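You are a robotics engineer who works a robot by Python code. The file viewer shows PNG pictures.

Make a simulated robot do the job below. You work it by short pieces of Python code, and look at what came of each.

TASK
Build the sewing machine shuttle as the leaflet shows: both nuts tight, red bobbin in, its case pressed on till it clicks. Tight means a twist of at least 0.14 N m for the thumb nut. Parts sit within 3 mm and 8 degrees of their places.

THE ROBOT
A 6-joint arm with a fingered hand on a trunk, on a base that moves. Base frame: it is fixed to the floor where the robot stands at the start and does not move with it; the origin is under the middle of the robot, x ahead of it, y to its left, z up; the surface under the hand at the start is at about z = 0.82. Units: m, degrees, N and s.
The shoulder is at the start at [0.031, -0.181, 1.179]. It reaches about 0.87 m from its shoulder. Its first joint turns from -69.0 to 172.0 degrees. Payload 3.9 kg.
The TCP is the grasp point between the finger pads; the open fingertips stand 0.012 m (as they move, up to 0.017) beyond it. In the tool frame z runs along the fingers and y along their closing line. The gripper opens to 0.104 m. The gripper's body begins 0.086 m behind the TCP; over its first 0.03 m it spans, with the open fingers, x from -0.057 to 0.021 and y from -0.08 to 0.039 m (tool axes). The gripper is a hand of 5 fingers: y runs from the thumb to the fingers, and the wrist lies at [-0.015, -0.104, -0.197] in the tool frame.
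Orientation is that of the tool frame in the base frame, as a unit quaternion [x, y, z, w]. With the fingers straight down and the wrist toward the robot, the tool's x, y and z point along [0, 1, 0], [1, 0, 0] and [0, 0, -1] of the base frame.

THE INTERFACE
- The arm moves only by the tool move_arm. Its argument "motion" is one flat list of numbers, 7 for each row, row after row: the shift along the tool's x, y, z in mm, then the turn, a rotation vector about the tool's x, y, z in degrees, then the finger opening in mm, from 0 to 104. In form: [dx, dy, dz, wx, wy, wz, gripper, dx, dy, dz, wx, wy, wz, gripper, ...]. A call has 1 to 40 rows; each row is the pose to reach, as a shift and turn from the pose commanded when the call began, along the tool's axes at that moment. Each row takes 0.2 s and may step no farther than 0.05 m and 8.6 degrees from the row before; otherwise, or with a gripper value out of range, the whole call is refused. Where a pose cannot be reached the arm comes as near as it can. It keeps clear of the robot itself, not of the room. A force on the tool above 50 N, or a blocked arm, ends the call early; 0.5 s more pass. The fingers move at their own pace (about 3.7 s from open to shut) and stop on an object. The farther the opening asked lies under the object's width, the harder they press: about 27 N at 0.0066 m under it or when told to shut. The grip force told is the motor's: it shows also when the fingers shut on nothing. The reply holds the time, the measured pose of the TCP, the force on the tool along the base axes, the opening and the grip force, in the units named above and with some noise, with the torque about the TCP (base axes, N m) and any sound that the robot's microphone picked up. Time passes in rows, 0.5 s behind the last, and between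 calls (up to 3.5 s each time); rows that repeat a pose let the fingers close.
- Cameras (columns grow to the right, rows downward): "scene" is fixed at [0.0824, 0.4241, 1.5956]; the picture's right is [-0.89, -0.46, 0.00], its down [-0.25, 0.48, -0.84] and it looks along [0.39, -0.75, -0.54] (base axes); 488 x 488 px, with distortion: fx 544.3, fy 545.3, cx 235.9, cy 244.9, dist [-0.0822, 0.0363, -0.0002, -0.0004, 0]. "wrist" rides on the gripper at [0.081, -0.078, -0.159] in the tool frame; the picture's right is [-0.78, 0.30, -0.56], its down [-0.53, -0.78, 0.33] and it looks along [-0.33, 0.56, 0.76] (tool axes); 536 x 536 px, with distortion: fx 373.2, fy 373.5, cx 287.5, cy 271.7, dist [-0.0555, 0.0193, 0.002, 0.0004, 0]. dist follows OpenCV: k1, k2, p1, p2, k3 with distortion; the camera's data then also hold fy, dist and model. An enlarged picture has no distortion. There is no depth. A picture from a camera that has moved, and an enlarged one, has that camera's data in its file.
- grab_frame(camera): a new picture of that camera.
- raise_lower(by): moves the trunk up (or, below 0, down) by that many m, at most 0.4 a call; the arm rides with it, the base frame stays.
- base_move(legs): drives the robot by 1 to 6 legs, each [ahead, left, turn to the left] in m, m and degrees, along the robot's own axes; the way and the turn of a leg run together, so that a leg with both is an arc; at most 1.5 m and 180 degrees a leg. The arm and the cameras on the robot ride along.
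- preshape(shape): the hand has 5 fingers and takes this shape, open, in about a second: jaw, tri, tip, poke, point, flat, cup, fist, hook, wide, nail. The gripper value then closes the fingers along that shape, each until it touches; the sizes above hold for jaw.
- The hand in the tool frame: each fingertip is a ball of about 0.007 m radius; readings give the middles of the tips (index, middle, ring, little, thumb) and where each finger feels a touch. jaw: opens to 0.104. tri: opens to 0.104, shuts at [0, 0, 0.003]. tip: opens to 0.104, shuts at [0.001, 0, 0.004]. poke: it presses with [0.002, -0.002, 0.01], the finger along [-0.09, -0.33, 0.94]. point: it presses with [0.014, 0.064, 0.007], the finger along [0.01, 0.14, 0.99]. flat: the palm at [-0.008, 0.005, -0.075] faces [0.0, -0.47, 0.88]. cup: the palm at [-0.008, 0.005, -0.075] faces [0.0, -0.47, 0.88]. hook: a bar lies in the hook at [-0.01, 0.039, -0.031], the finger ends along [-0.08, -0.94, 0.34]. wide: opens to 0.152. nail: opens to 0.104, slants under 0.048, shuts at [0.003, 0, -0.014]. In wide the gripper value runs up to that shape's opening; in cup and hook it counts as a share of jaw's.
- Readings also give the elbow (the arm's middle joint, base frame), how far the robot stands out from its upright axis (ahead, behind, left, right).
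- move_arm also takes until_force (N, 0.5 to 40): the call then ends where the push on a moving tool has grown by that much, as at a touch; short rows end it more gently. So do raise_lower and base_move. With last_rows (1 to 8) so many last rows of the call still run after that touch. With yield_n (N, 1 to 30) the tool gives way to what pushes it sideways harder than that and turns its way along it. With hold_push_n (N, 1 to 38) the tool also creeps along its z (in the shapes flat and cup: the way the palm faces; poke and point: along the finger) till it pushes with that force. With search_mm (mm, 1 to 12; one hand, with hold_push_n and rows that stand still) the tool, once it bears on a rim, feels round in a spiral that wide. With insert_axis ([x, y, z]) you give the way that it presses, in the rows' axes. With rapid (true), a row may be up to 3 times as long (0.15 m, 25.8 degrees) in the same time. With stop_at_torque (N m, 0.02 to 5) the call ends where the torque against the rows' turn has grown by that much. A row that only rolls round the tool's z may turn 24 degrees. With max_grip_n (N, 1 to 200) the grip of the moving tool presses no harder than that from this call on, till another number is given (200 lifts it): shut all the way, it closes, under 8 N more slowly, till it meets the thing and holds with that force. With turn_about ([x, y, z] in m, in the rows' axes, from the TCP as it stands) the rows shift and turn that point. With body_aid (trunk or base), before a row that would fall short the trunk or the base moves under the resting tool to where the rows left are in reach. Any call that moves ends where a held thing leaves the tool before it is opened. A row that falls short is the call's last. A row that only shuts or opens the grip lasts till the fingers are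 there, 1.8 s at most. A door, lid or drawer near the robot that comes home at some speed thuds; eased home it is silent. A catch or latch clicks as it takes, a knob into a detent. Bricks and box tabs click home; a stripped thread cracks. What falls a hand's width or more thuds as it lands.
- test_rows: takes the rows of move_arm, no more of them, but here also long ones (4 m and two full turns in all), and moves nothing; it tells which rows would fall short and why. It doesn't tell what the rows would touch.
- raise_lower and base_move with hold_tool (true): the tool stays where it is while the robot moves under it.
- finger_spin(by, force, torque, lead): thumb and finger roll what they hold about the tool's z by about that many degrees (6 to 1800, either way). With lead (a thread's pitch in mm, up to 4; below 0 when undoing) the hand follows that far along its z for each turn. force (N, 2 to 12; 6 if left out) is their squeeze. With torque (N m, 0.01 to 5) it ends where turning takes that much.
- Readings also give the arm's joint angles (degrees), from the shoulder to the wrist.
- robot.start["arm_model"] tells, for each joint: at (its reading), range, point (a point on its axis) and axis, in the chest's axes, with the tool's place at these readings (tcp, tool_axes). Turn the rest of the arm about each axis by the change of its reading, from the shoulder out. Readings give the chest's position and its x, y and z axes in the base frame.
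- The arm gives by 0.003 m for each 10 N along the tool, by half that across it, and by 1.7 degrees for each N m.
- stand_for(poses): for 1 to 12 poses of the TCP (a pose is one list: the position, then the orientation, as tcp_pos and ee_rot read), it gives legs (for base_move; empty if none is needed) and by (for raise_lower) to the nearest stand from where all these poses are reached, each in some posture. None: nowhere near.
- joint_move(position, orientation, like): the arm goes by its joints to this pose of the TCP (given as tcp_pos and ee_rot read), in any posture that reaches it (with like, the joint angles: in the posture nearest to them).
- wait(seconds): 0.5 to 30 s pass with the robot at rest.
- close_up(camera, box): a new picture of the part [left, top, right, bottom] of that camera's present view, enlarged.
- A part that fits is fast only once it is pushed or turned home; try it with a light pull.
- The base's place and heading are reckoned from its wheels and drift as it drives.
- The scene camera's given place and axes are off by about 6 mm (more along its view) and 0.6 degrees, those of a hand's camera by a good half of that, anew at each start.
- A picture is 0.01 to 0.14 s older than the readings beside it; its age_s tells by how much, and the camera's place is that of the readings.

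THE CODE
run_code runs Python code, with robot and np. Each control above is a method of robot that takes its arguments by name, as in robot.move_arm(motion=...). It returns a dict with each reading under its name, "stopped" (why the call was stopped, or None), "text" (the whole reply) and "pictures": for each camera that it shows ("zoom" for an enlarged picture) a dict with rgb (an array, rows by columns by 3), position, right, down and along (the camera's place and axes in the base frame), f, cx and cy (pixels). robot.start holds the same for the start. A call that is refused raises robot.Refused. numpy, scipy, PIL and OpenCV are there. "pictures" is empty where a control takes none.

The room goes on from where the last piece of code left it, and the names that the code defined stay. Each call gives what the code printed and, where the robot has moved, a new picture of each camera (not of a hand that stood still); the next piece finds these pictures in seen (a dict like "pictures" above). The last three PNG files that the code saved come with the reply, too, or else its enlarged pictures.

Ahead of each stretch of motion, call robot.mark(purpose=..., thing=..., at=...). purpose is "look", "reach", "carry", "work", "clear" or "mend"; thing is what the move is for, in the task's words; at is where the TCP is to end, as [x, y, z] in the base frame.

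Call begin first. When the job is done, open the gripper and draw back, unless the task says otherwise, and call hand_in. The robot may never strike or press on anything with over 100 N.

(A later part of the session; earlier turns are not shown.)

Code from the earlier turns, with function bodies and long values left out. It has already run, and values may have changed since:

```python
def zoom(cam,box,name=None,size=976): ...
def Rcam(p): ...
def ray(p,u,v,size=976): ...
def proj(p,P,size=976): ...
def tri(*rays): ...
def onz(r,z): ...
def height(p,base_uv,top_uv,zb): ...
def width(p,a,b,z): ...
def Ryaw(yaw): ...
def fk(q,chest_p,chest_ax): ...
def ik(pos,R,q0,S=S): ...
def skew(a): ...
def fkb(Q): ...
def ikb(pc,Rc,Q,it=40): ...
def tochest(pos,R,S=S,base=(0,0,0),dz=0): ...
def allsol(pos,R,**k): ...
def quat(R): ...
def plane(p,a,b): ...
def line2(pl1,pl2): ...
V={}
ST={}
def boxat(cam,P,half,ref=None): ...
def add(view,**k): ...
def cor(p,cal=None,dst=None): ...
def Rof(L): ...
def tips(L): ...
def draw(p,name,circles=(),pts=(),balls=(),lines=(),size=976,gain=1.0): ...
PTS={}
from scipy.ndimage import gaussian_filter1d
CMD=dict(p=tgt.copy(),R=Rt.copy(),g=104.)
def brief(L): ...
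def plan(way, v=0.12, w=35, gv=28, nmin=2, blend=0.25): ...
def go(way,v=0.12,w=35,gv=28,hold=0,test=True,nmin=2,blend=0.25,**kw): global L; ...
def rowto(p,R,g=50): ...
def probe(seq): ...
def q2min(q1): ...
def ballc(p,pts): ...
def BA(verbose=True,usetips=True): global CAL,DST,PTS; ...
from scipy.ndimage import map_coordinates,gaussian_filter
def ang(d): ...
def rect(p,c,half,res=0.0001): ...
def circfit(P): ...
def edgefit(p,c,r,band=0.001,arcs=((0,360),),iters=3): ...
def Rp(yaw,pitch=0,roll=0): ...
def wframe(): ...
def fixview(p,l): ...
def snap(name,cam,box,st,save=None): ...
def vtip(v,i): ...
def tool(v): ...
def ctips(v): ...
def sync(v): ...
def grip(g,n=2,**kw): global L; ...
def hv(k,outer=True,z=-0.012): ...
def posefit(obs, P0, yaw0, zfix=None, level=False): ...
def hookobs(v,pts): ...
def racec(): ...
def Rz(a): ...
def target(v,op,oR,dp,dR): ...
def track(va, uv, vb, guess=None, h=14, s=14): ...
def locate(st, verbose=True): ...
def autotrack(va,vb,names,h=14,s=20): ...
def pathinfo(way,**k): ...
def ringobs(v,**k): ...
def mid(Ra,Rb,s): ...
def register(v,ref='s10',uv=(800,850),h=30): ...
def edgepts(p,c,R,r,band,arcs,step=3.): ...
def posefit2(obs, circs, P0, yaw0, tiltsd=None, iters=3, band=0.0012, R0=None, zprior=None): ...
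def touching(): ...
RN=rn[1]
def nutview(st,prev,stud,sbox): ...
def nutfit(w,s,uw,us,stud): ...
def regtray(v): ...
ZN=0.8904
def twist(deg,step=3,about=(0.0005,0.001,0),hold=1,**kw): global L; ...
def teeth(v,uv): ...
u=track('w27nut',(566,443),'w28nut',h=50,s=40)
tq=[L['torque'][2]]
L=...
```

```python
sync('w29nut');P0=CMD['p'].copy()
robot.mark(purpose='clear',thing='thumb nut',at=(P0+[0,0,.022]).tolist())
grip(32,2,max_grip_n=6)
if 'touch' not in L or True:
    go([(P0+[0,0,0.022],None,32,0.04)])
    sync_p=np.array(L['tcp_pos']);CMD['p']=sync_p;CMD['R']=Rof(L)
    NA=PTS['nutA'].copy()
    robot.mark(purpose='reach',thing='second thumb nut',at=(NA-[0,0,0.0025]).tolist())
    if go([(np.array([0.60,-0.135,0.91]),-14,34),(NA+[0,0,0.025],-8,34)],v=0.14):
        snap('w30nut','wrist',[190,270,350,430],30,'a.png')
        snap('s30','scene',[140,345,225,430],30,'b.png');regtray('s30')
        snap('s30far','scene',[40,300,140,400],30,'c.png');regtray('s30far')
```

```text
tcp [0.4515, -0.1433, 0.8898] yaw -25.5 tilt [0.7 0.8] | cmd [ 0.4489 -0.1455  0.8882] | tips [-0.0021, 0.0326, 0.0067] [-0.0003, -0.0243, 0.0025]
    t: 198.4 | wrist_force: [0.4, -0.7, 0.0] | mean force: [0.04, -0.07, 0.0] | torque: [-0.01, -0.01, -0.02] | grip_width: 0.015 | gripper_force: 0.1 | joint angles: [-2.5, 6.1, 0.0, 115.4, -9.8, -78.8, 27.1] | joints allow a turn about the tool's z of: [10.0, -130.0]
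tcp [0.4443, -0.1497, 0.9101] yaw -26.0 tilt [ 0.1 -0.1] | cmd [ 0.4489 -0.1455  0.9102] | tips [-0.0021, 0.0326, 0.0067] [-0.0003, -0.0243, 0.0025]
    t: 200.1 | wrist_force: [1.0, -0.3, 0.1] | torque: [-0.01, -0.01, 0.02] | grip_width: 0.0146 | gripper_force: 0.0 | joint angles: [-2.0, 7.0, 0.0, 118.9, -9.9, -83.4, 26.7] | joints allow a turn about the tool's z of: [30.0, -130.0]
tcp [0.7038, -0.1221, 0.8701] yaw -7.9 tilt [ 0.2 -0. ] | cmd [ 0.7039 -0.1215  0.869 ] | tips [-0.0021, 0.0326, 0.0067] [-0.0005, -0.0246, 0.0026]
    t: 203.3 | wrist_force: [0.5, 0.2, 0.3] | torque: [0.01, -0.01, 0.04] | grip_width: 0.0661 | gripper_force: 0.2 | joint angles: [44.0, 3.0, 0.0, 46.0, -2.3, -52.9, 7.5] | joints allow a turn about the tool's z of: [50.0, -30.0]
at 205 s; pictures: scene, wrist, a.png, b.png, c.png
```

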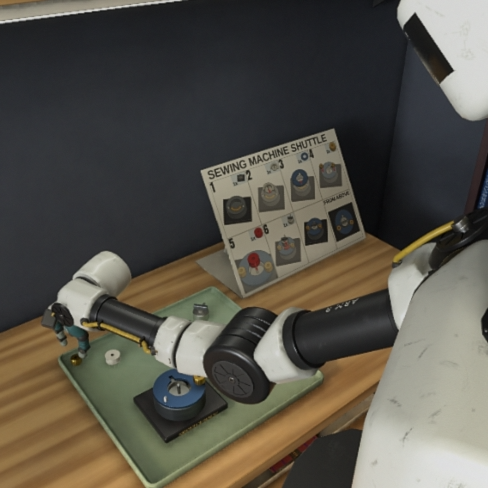

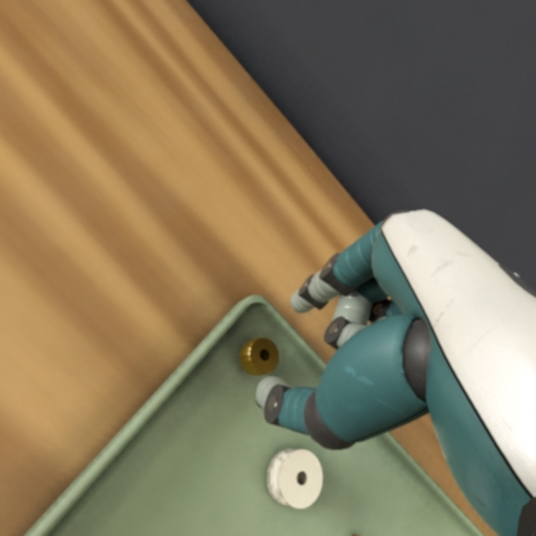

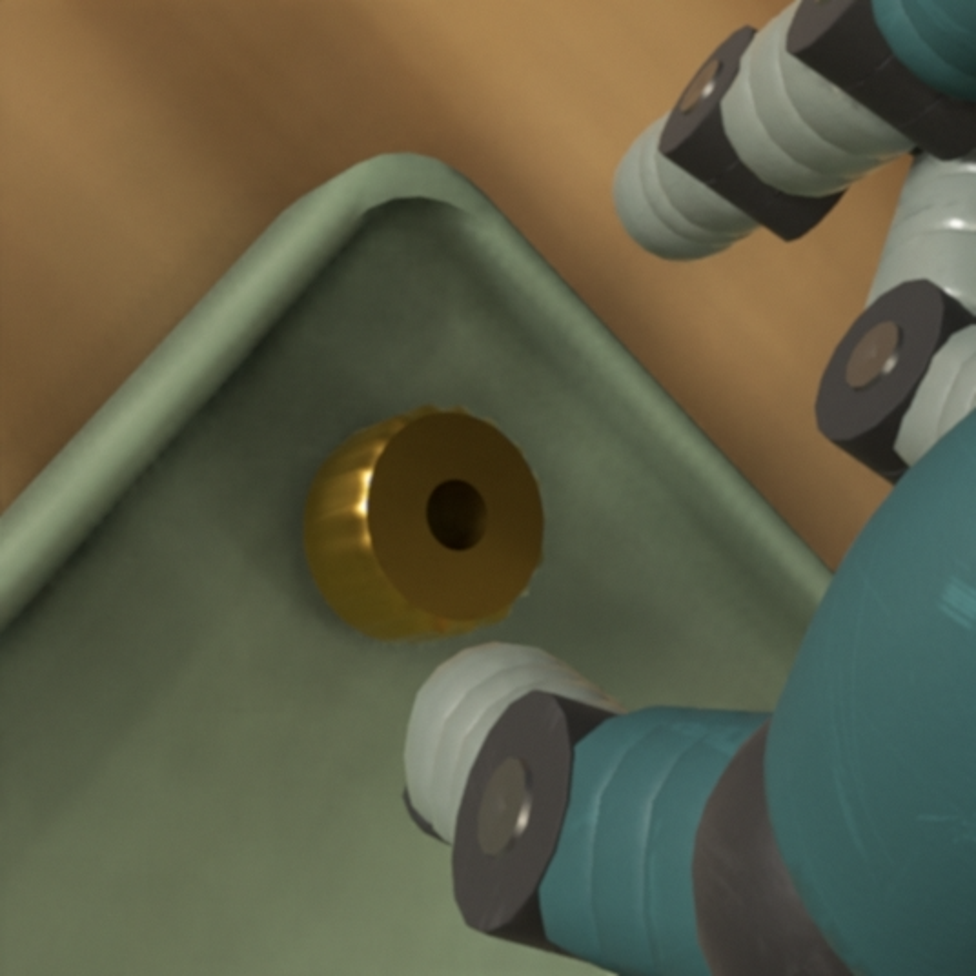

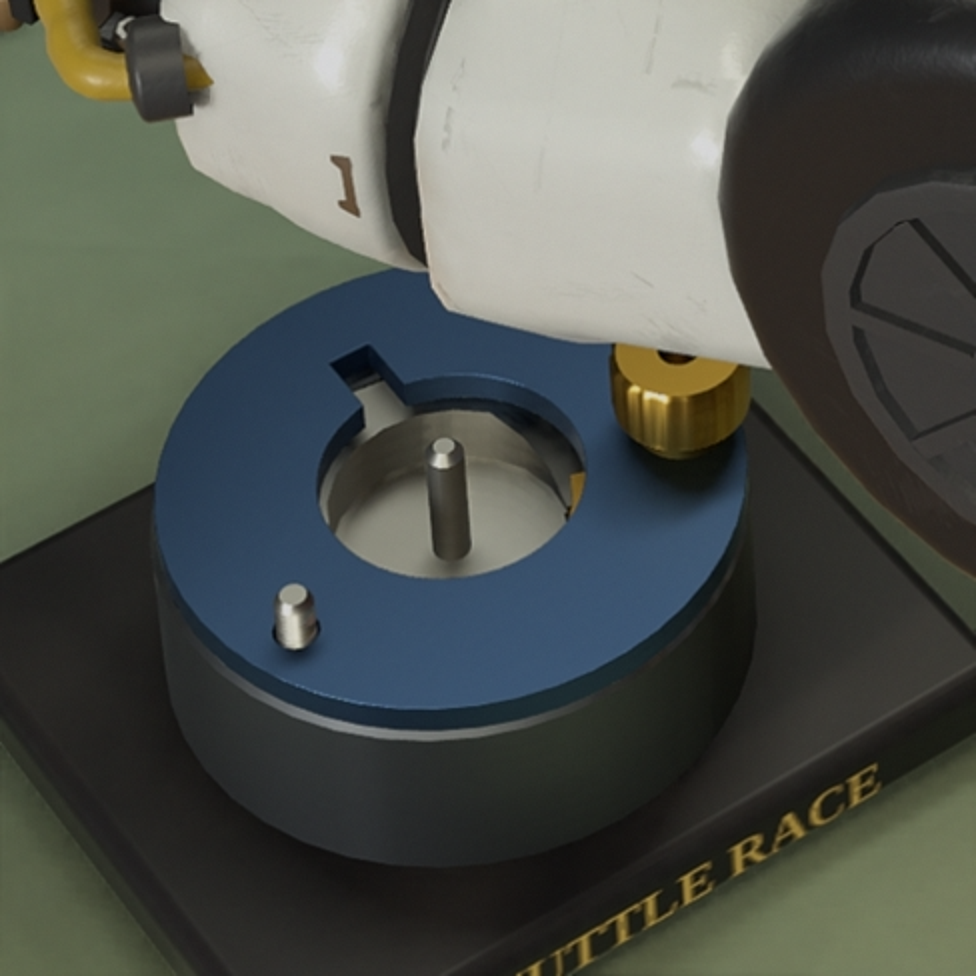

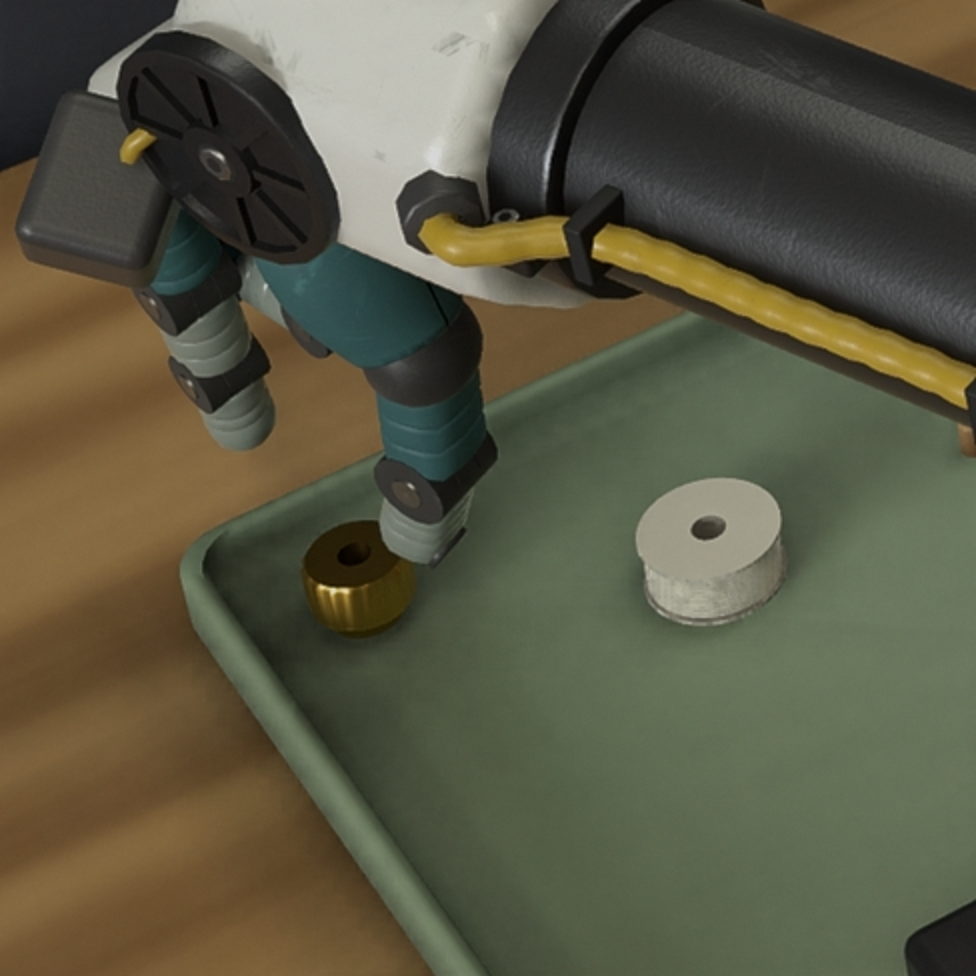

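```python
print(L['text']);print(ST[29]['text'])
snap('w30far','wrist',[230,410,356,536],30)
add('w30nut',nutA=(457,514.5))
c,r,*_=edgefit(V['w30far'],PTS['white'],0.0142,0.003);c,r,*_=edgefit(V['w30far'],c,0.0036,0.001);print(c,r)
add('w30far',white=proj(cor(V['w30far']),c)[0]);locate(30)
T=ctips('w30nut')
draw(V['w30nut'],'a.png',balls=[(T[0],.0064),(T[4],.0078)],pts=[PTS['nutA']]);draw(V['s30far'],'b.png',balls=[(T[0],.0064),(T[4],.0078)],pts=[PTS['nutA']])
for uv in [(560,310),(700,460),(830,600),(590,290),(830,560),(200,405),(100,520),(410,197)]:
    print(uv,[((onz(ray(cor(V['w30nut']),*uv),z)-PTS['nutA'])@Rz(-24.9)*1000).round(0)[:2] for z in (0.829,0.843)])
```

```text
t: 203.3
tcp_pos: [0.7038, -0.1221, 0.8701]
ee_rot: [0.754, 0.657, 0.001, 0.001]
wrist_force: [0.5, 0.2, 0.3]
torque: [0.01, -0.01, 0.04]
grip_width: 0.0661
gripper_force: 0.2
shape: tip
fingertips: [[-0.0021, 0.0326, 0.0067], [-0.0091, -0.0044, -0.0478], [-0.0243, -0.0068, -0.0559], [-0.0367, -0.008, -0.0616], [-0.0005, -0.0246, 0.0026]]
joint angles: [44.0, 3.0, 0.0, 46.0, -2.3, -52.9, 7.5]
elbow: [0.2918, -0.0472, 1.0955]
joints allow a turn about the tool's z of: [50.0, -30.0]
trunk travel left (down, up): [-0.415, 0.042]
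robot x, y, heading: [0.032, 0.15, 0.0]
stands out: [0.711, 0.317, 0.297, 0.34]
chest position: [0.0066, 0.15, 1.3132]
chest axes: [[1.0, 0.0023, -0.0071], [-0.0023, 1.0, 0.0023], [0.0071, -0.0023, 1.0]]
t: 195.1
tcp_pos: [0.4488, -0.1457, 0.8885]
ee_rot: [0.846, 0.533, 0.005, 0.0]
wrist_force: [10.2, 9.0, -0.4]
mean force: [11.93, 12.48, 0.19]
torque: [0.0, -0.06, 0.05]
grip_width: 0.0105
gripper_force: 19.3
shape: tip
fingertips: [[0.003, 0.0063, 0.0022], [-0.0095, -0.0018, -0.0591], [-0.0246, -0.0039, -0.066], [-0.0372, -0.0049, -0.0708], [0.0085, 0.0029, -0.0026]]
touch: [[0.0039, 0.0042, 0.0008], -, -, -, -]
joint angles: [-3.3, 6.8, 0.0, 116.0, -9.6, -78.7, 27.4]
elbow: [0.056, -0.0722, 0.9843]
trunk travel left (down, up): [-0.415, 0.042]
robot x, y, heading: [0.0322, 0.15, 0.0]
stands out: [0.456, 0.317, 0.297, 0.365]
chest position: [0.0092, 0.1513, 1.3115]
chest axes: [[1.0, 0.0024, -0.0082], [-0.0024, 1.0, 0.0003], [0.0082, -0.0003, 1.0]]
[ 0.6463 -0.1624  0.8408] 0.00352
station 30 [ 0.92 -0.45 -0.7   0.01 -0.02 -0.  ] res [ 0.3  0.2 -0.2 -0.2]
(560, 310) [array([34., -0.]), array([25.,  4.])]
(700, 460) [array([ 34., -24.]), array([ 25., -18.])]
(830, 600) [array([ 34., -46.]), array([ 25., -38.])]
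(590, 290) [array([39., -2.]), array([29.,  3.])]
(830, 560) [array([ 38., -43.]), array([ 28., -36.])]
(200, 405) [array([-4., 23.]), array([-10.,  25.])]
(100, 520) [array([-19.,  22.]), array([-24.,  25.])]
(410, 197) [array([30., 20.]), array([21., 23.])]
at 207 s; pictures: a.png, b.png
```

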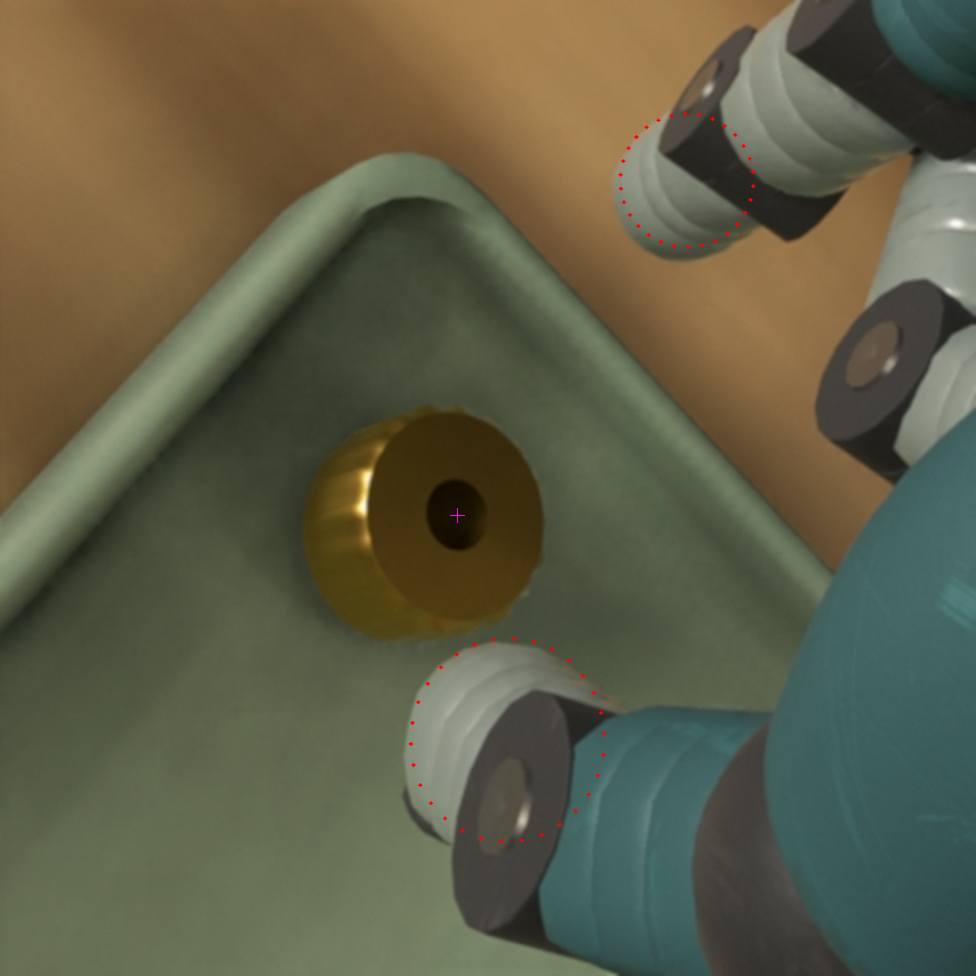

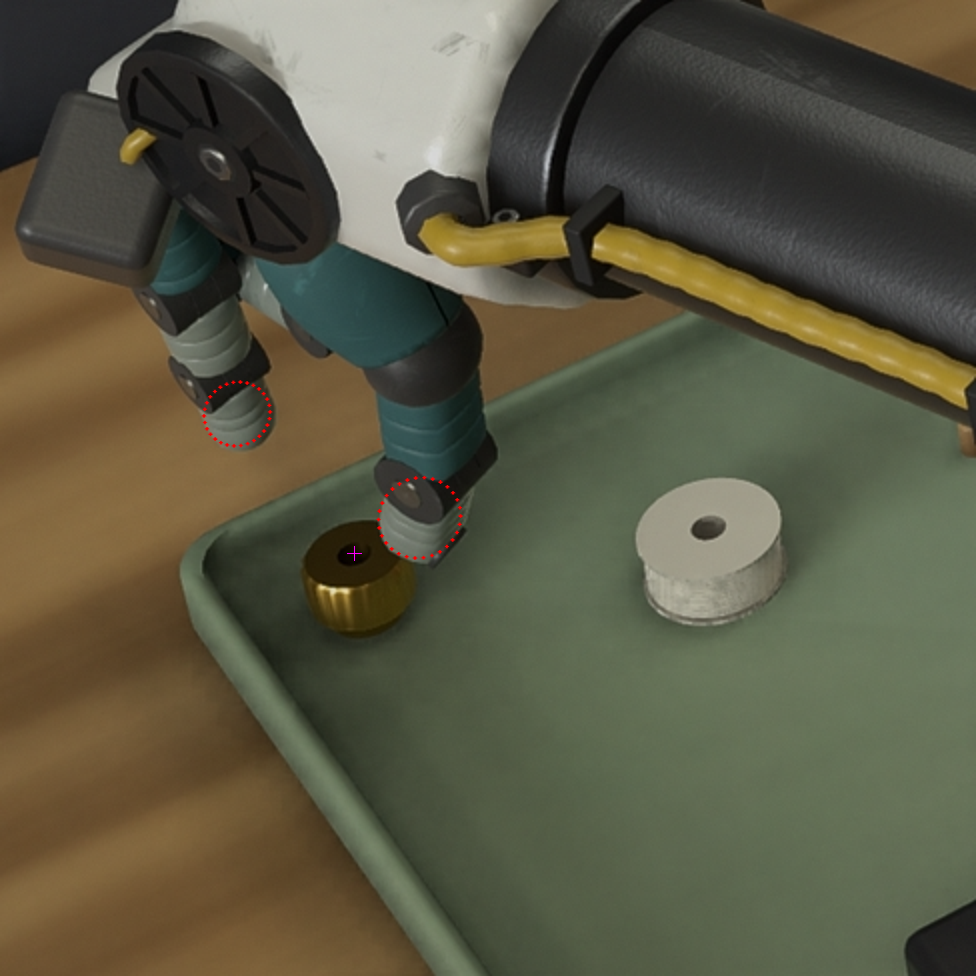

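```python
def nt(v,uv,size=976):
    p=V[v] if isinstance(v,str) else v
    return [((onz(ray(cor(p),*uv,size),z)-PTS['nutA'])@Rz(-24.9)*1000).round(1)[:2].tolist() for z in (0.835,0.840,0.845)]
print('far rim outer silhouette')
for v,uv in [('w30nut',(590,299)),('w30nut',(830,570)),('w25far',(750,628)),('w25far',(900,868)),('w14far',(740,410)),('w19far',(730,295)),('zs2',(300,183)),('w2far',(490,224)),('w6far',(490,177)),('w1hook',(640,177))]: print(v,nt(v,uv))
print('left rim')
for v,uv in [('w30nut',(200,405)),('w30nut',(200,302)),('w19far',(300,98)),('w25far',(190,46)),('w7hook',(212,400)),('w1hook',(160,110)),('w1hook',(160,150)),('zs2',(200,705))]: print(v,nt(v,uv))
sync('w30nut')
for y in (0,6,10,14,18):
    pc,Rc,C,cp=tochest(PTS['nutA']+[0.001,0.004,0.001],Ryaw(y),S=L);Q,e,sv,P=ikb(pc,Rc,np.array([[40,5,50,0,-50,0.]]),100);print(y,Q[0].round(0),sv.round(3),e.round(1))
print(fk(L['joint angles'],np.array(L['chest position']),L['chest axes'])[0])
```

```text
far rim outer silhouette
w30nut [[33.8, -0.3], [30.4, 1.2], [26.9, 2.8]]
w30nut [[32.8, -40.8], [29.5, -38.2], [26.1, -35.6]]
w25far [[21.2, -64.2], [12.8, -65.0], [4.4, -65.8]]
w25far [[19.9, -101.5], [11.5, -101.4], [3.1, -101.3]]
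w14far [[29.1, -156.3], [20.0, -158.0], [10.9, -159.6]]
w19far [[35.0, -20.0], [28.8, -22.0], [22.7, -23.9]]
zs2 [[34.3, -56.5], [28.8, -54.6], [23.3, -52.7]]
w2far [[30.1, -67.9], [27.7, -65.0], [25.3, -62.1]]
w6far [[30.5, -95.3], [27.5, -90.2], [24.5, -85.1]]
w1hook [[31.2, -35.9], [26.4, -35.8], [21.5, -35.6]]
left rim
w30nut [[-6.7, 23.7], [-9.1, 24.6], [-11.4, 25.6]]
w30nut [[0.6, 30.3], [-1.9, 31.1], [-4.5, 31.8]]
w19far [[-58.4, 31.1], [-62.2, 27.9], [-66.1, 24.7]]
w25far [[-13.3, 31.4], [-20.9, 28.4], [-28.5, 25.3]]
w7hook [[-85.7, 22.0], [-87.7, 24.7], [-89.6, 27.4]]
w1hook [[-50.7, 29.0], [-54.2, 28.0], [-57.6, 27.1]]
w1hook [[-56.2, 23.1], [-59.6, 22.3], [-63.0, 21.4]]
zs2 [[-87.1, 22.2], [-91.7, 23.6], [-96.4, 24.9]]
0 [ 47.   4.  37.   6. -47.  -5.] [0.049] [0.]
6 [ 48.   5.  36.  12. -47. -14.] [0.043] [0.]
10 [ 50.   6.  34.  16. -48. -20.] [0.038] [0.]
14 [ 51.   7.  31.  20. -48. -27.] [0.031] [0.]
18 [ 54.   8.  26.  25. -48. -34.] [0.02] [0.]
[ 0.7028 -0.1166  0.8711]
at 207 s; pictures: none, as the robot has not moved
```

```python
Rg=Ryaw(10);Pg=PTS['nutA']-[0,0,0.0052]-Rg@np.array([0.0002,0.0,0.0035])
if go([(Pg+[0,0,0.015],Rg,26,0.03)],hold=2):
    snap('w31nut','wrist',[205,278,335,408],31)
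    T=ctips('w31nut');draw(V['w31nut'],'a.png',balls=[(T[0],.0064),(T[4],.0078)],pts=[PTS['nutA']])
```

```text
tcp [0.7025, -0.12, 0.8579] yaw 10.0 tilt [-0.2  0.1] | cmd [ 0.7039 -0.1217  0.8573] | tips [-0.0005, 0.0306, 0.0041] [-0.0002, -0.0212, 0.0029]
    t: 212.0 | wrist_force: [-0.5, -0.2, -0.6] | mean force: [-0.05, 0.11, 0.04] | torque: [0.02, 0.03, -0.01] | grip_width: 0.0359 | gripper_force: 2.2 | joint angles: [46.8, 6.3, 0.0, 41.6, 15.2, -52.8, -18.5] | joints allow a turn about the tool's z of: [60.0, -10.0]
at 212 s; pictures: scene, wrist, a.png
```

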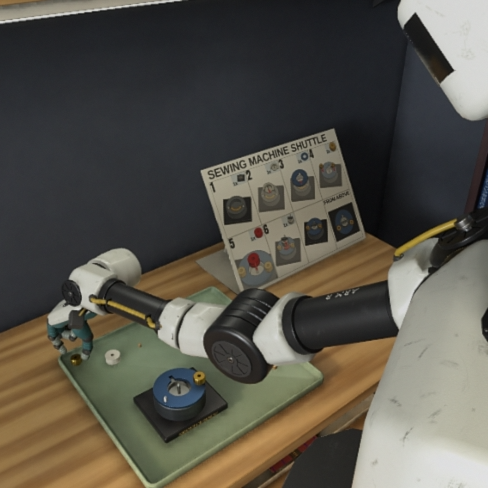

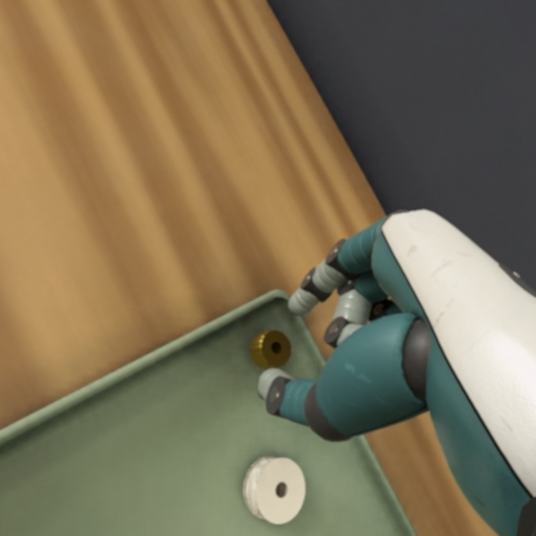

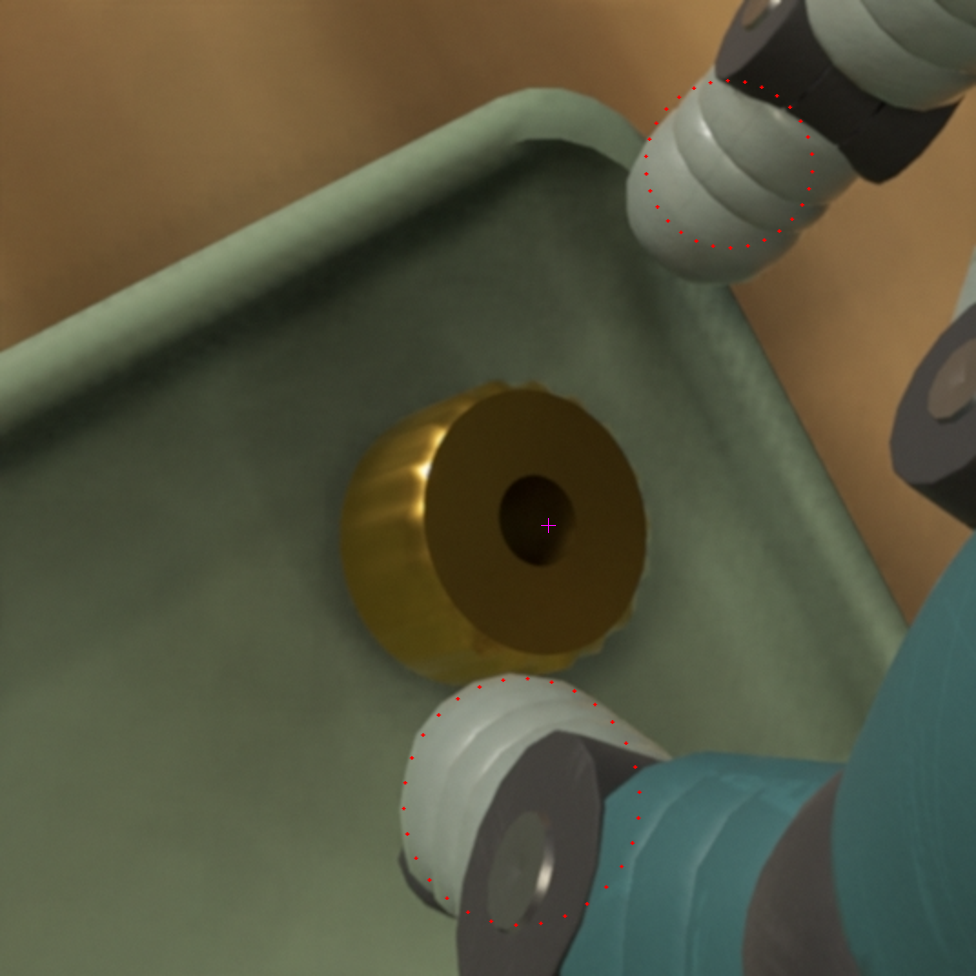

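```python
for i in range(3):
    L=robot.wait(seconds=0.5);print(L['t'],L['grip_width'],L['gripper_force'],L['fingertips'])
snap('s31','scene',[30,290,115,375],31,'a.png');zoom('wrist',[250,190,450,390],'b.png')
```

```text
212.6 0.0257 0.0 [[0.001, 0.0182, 0.0026], [-0.0087, -0.0048, -0.0473], [-0.0252, -0.0074, -0.057], [-0.0358, -0.0077, -0.0624], [0.0001, -0.0168, 0.0026]]
213.1 0.0266 0.1 [[0.0001, 0.0205, 0.0041], [-0.0087, -0.0048, -0.0473], [-0.0247, -0.0069, -0.0558], [-0.0356, -0.0088, -0.0612], [-0.0002, -0.0214, 0.0028]]
213.6 0.0268 0.1 [[0.0001, 0.0205, 0.0041], [-0.0093, -0.0037, -0.0463], [-0.0247, -0.0069, -0.0558], [-0.0356, -0.0088, -0.0612], [-0.0002, -0.0214, 0.0028]]
at 214 s; pictures: scene, wrist, a.png, b.png
```

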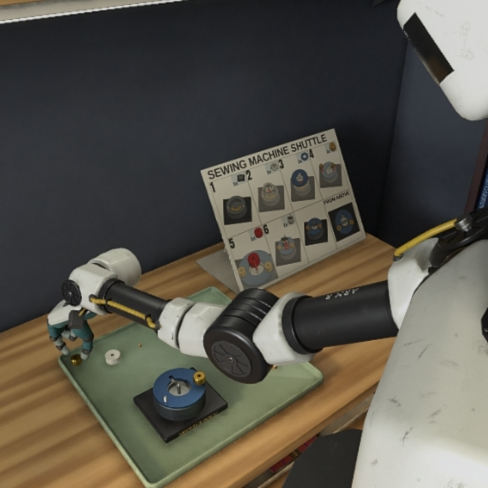

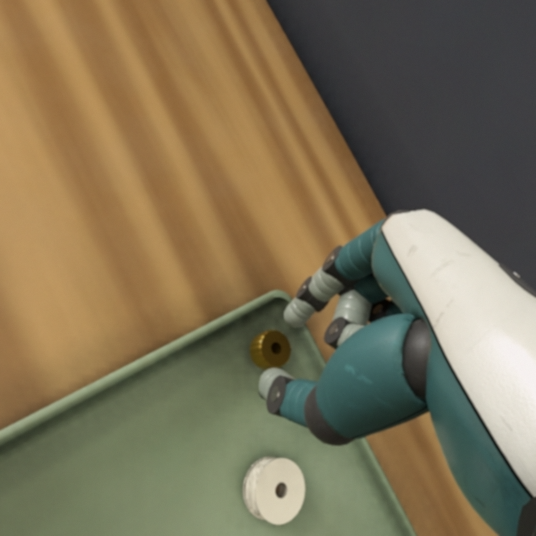

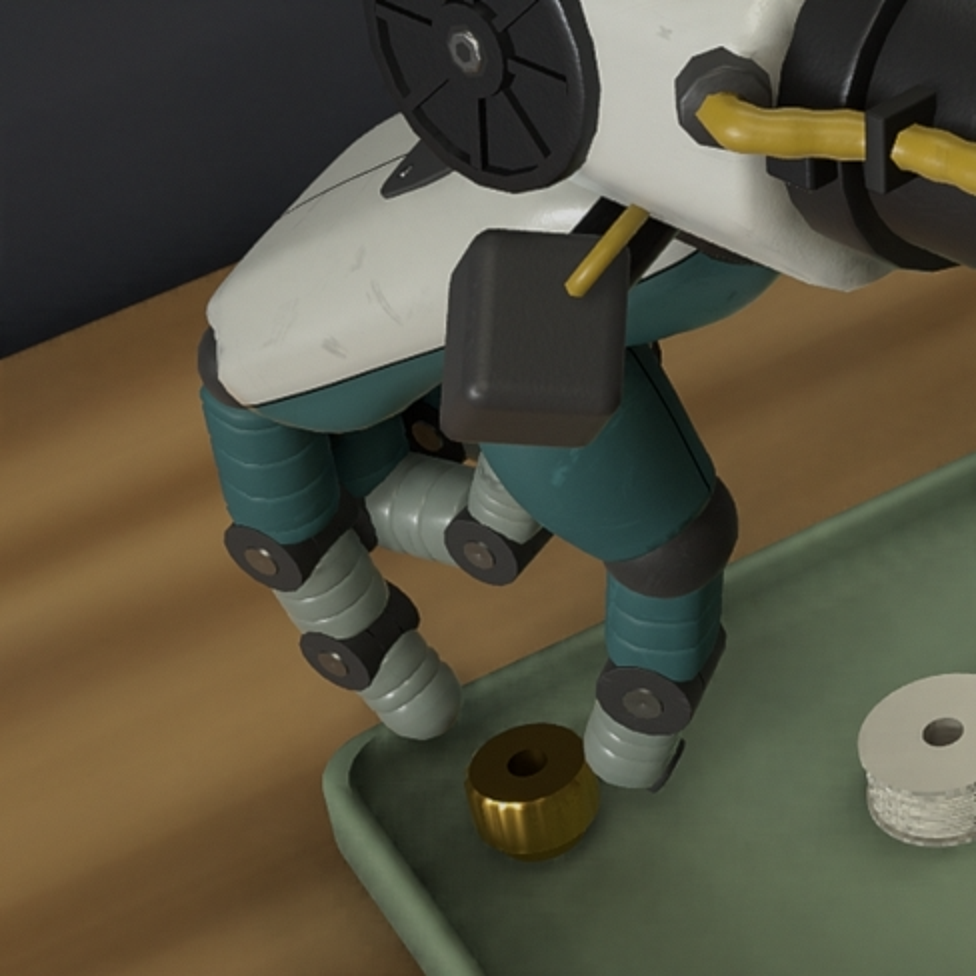

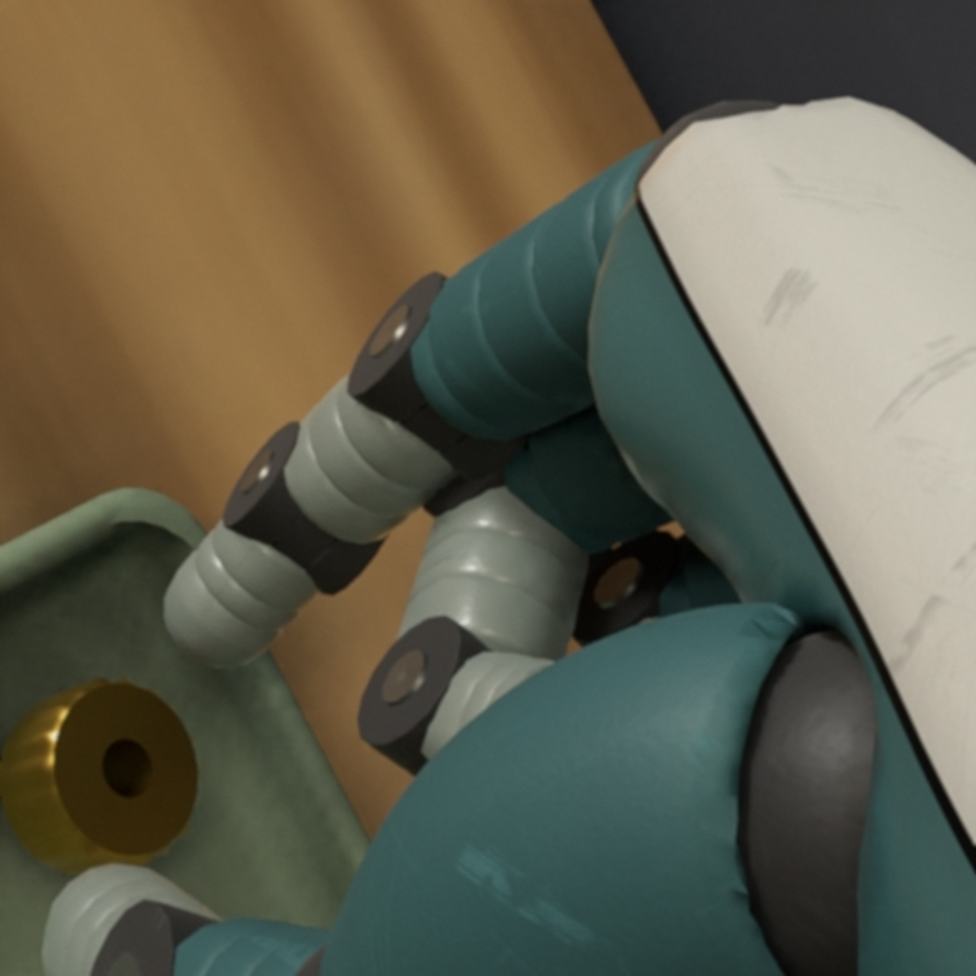

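```python
snap('w32nut','wrist',[205,278,335,408],32);snap('w32far','wrist',[220,426,330,536],32)
def holeobs(v,n,r0,r1,band=0.002):
    c,r,*_=edgefit(V[v],PTS[n],r0,band);c,r,*_=edgefit(V[v],c,r1,0.0008);add(v,**{n:proj(cor(V[v]),c)[0]});print(n,c,r)
holeobs('w32far','white',0.0142,0.0035)
add('w32nut',nutA=track('w31nut',(537,520),'w32nut',h=40,s=20)[0]);locate(32)
sync('w32nut');print(CMD['p'],Pg)
Pg=PTS['nutA']-[0,0,0.0052]-Rg@np.array([0.0002,0.0007,0.0035])
go([(Pg+[0,0,0.011],Rg,None,0.012),(Pg,Rg,None,0.015)],until_force=3)
snap('w33nut','wrist',[205,278,335,408],33);snap('w33far','wrist',[230,426,340,536],33)
holeobs('w33far','white',0.0142,0.0035)
add('w33nut',nutA=track('w31nut',(537,520),'w33nut',proj(cor(V['w33nut']),PTS['nutA'])[0],h=35,s=20)[0]);locate(33)
t,R=tool('w33nut');print(t,(PTS['nutA']-t)@R*1000)
T=ctips('w33nut');draw(V['w33nut'],'a.png',balls=[(T[0],.0064),(T[4],.0078)],pts=[PTS['nutA']])
```

```text
white [ 0.6468 -0.1614  0.8408] 0.00352
station 32 [ 0.41 -0.89  0.01 -0.01 -0.    0.01] res [ 0.1 -0.1 -0.1  0.1]
[ 0.7029 -0.122   0.8576] [ 0.7039 -0.1217  0.8423]
tcp [0.7025, -0.1211, 0.8425] yaw 10.1 tilt [0.1 0.3] | cmd [ 0.7033 -0.1218  0.8423] | tips [0.0001, 0.0205, 0.0041] [-0.0002, -0.0214, 0.0028]
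    t: 215.5 | wrist_force: [-0.9, -0.2, -1.1] | torque: [0.01, 0.03, 0.0] | grip_width: 0.0268 | gripper_force: 0.0 | joint angles: [47.9, 6.3, 0.0, 36.7, 16.3, -48.8, -20.0] | joints allow a turn about the tool's z of: [60.0, -10.0]
white [ 0.6466 -0.1627  0.8408] 0.00354
station 33 [ 0.76 -0.17 -0.6   0.02 -0.03 -0.04] res [-0.5 -0.1  0.7  0.1]
[ 0.7032 -0.122   0.842 ] [ 0.4124  0.7906 -2.0159]
at 215 s; pictures: scene, wrist, a.png
```

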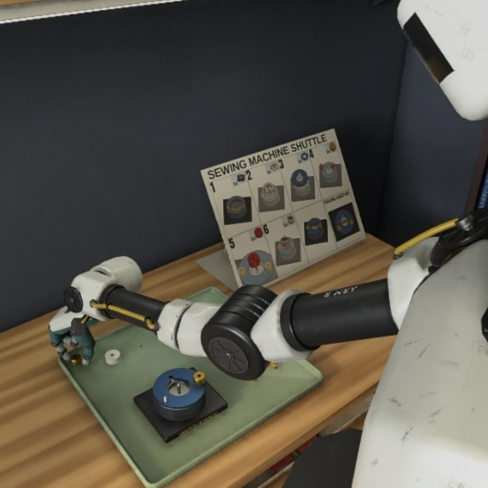

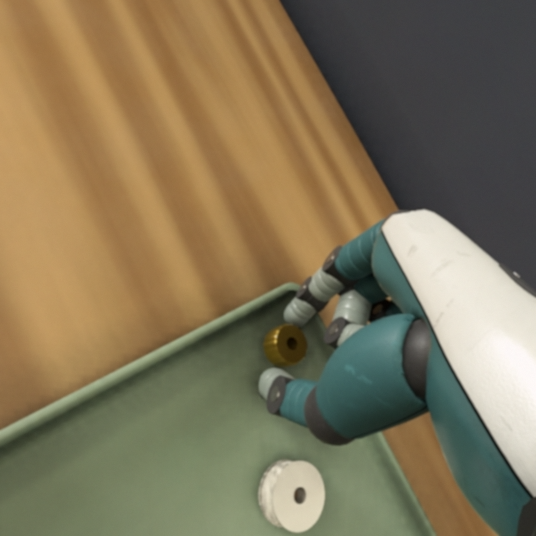

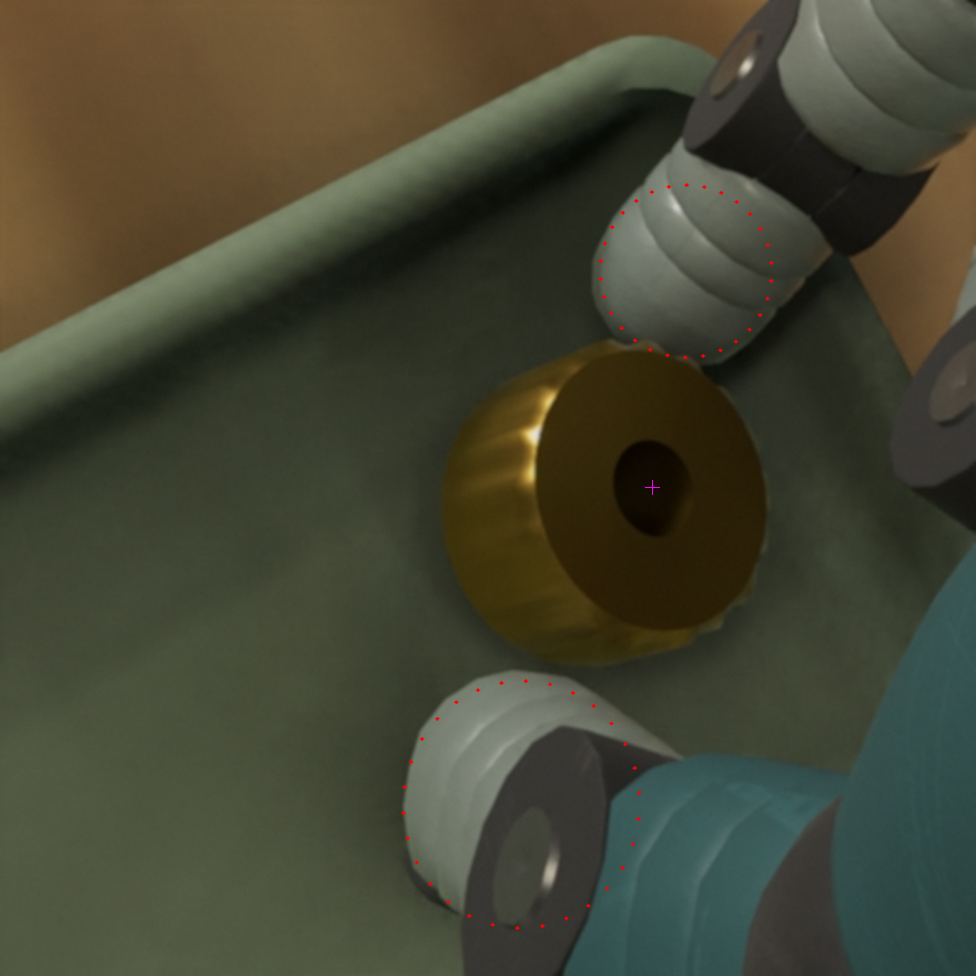

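```python
ZF=dict(st1=PTS['st1'][2],hpin=PTS['hpin'][2],rnlo=PTS['rnlo'][2],rnro=PTS['rnro'][2])
q=cor(V['s30'])
NOW={k:onz(ray(q,*uv),ZF[k]) for k,uv in dict(st1=(294,593),hpin=(444,445),rnlo=(329,364),rnro=(369,344)).items()}
print(NOW,{k:((NOW[k]-PTS[k])*1000).round(1) for k in NOW})
sync('w33nut')
grip(0,4,max_grip_n=6)
if touching():
    P0=CMD['p'].copy();Rt=Ryaw(35);Pt=NOW['st1']+[0,0,0.0155+0.0035]-Rt@np.array([0.0004,0.0015,-0.002])
    robot.mark(purpose='carry',thing='second thumb nut',at=(Pt-[0,0,0.007]).tolist())
    P1=P0*.5+Pt*.5;P1[2]=0.908
    if go([(P0+[0,0,0.028],None,None,0.05),(P1,20,None),(Pt+[0,0,0.007],Rt,None),(Pt,Rt,None,0.012)],v=0.11):
        snap('w34nut','wrist',[235,298,335,398],34,'a.png');snap('s34','scene',[135,345,220,430],34,'b.png');regtray('s34')
        snap('w34race','wrist',[220,250,450,480],34,'c.png')
```

```text
{'st1': array([ 0.4727, -0.089 ,  0.8837]), 'hpin': array([ 0.4696, -0.1255,  0.8815]), 'rnlo': array([ 0.4982, -0.1365,  0.8751]), 'rnro': array([ 0.495, -0.143,  0.875])} {'st1': array([-2. , -0.8,  0. ]), 'hpin': array([-2.6, -0.8,  0. ]), 'rnlo': array([-2.6, -2. ,  0. ]), 'rnro': array([-2.7, -1.8,  0. ])}
tcp [0.7027, -0.1208, 0.8426] yaw 10.1 tilt [0.1 0.3] | cmd [ 0.7032 -0.122   0.842 ] | tips [0.0004, 0.0151, 0.0036] [0.0011, -0.0156, 0.0028]
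    t: 217.4 | wrist_force: [-0.2, -0.1, -0.3] | mean force: [-0.16, -0.19, -0.03] | torque: [-0.01, 0.02, 0.04] | grip_width: 0.0184 | gripper_force: 6.0 | touch: [[-0.0001, 0.0099, 0.0039], -, -, -, [0.0002, -0.01, 0.0029]] | joint angles: [47.9, 6.2, 0.0, 36.7, 16.3, -48.8, -19.9] | joints allow a turn about the tool's z of: [60.0, -10.0]
tcp [0.4697, -0.0895, 0.9006] yaw 35.1 tilt [ 0.3 -0.3] | cmd [ 0.4717 -0.0902  0.9007] | tips [0.0004, 0.0151, 0.0036] [0.0011, -0.0156, 0.0028]
    t: 222.0 | wrist_force: [-0.6, -0.6, 0.5] | torque: [-0.01, 0.0, -0.02] | grip_width: 0.0184 | gripper_force: 6.4 | touch: [[-0.0002, 0.0096, 0.0038], -, -, -, [0.0001, -0.0097, 0.0029]] | joint angles: [4.0, 17.9, 0.0, 114.9, 35.6, -83.4, -23.9] | joints allow a turn about the tool's z of: [40.0, -60.0]
at 222 s; pictures: scene, wrist, a.png, b.png, c.png
```

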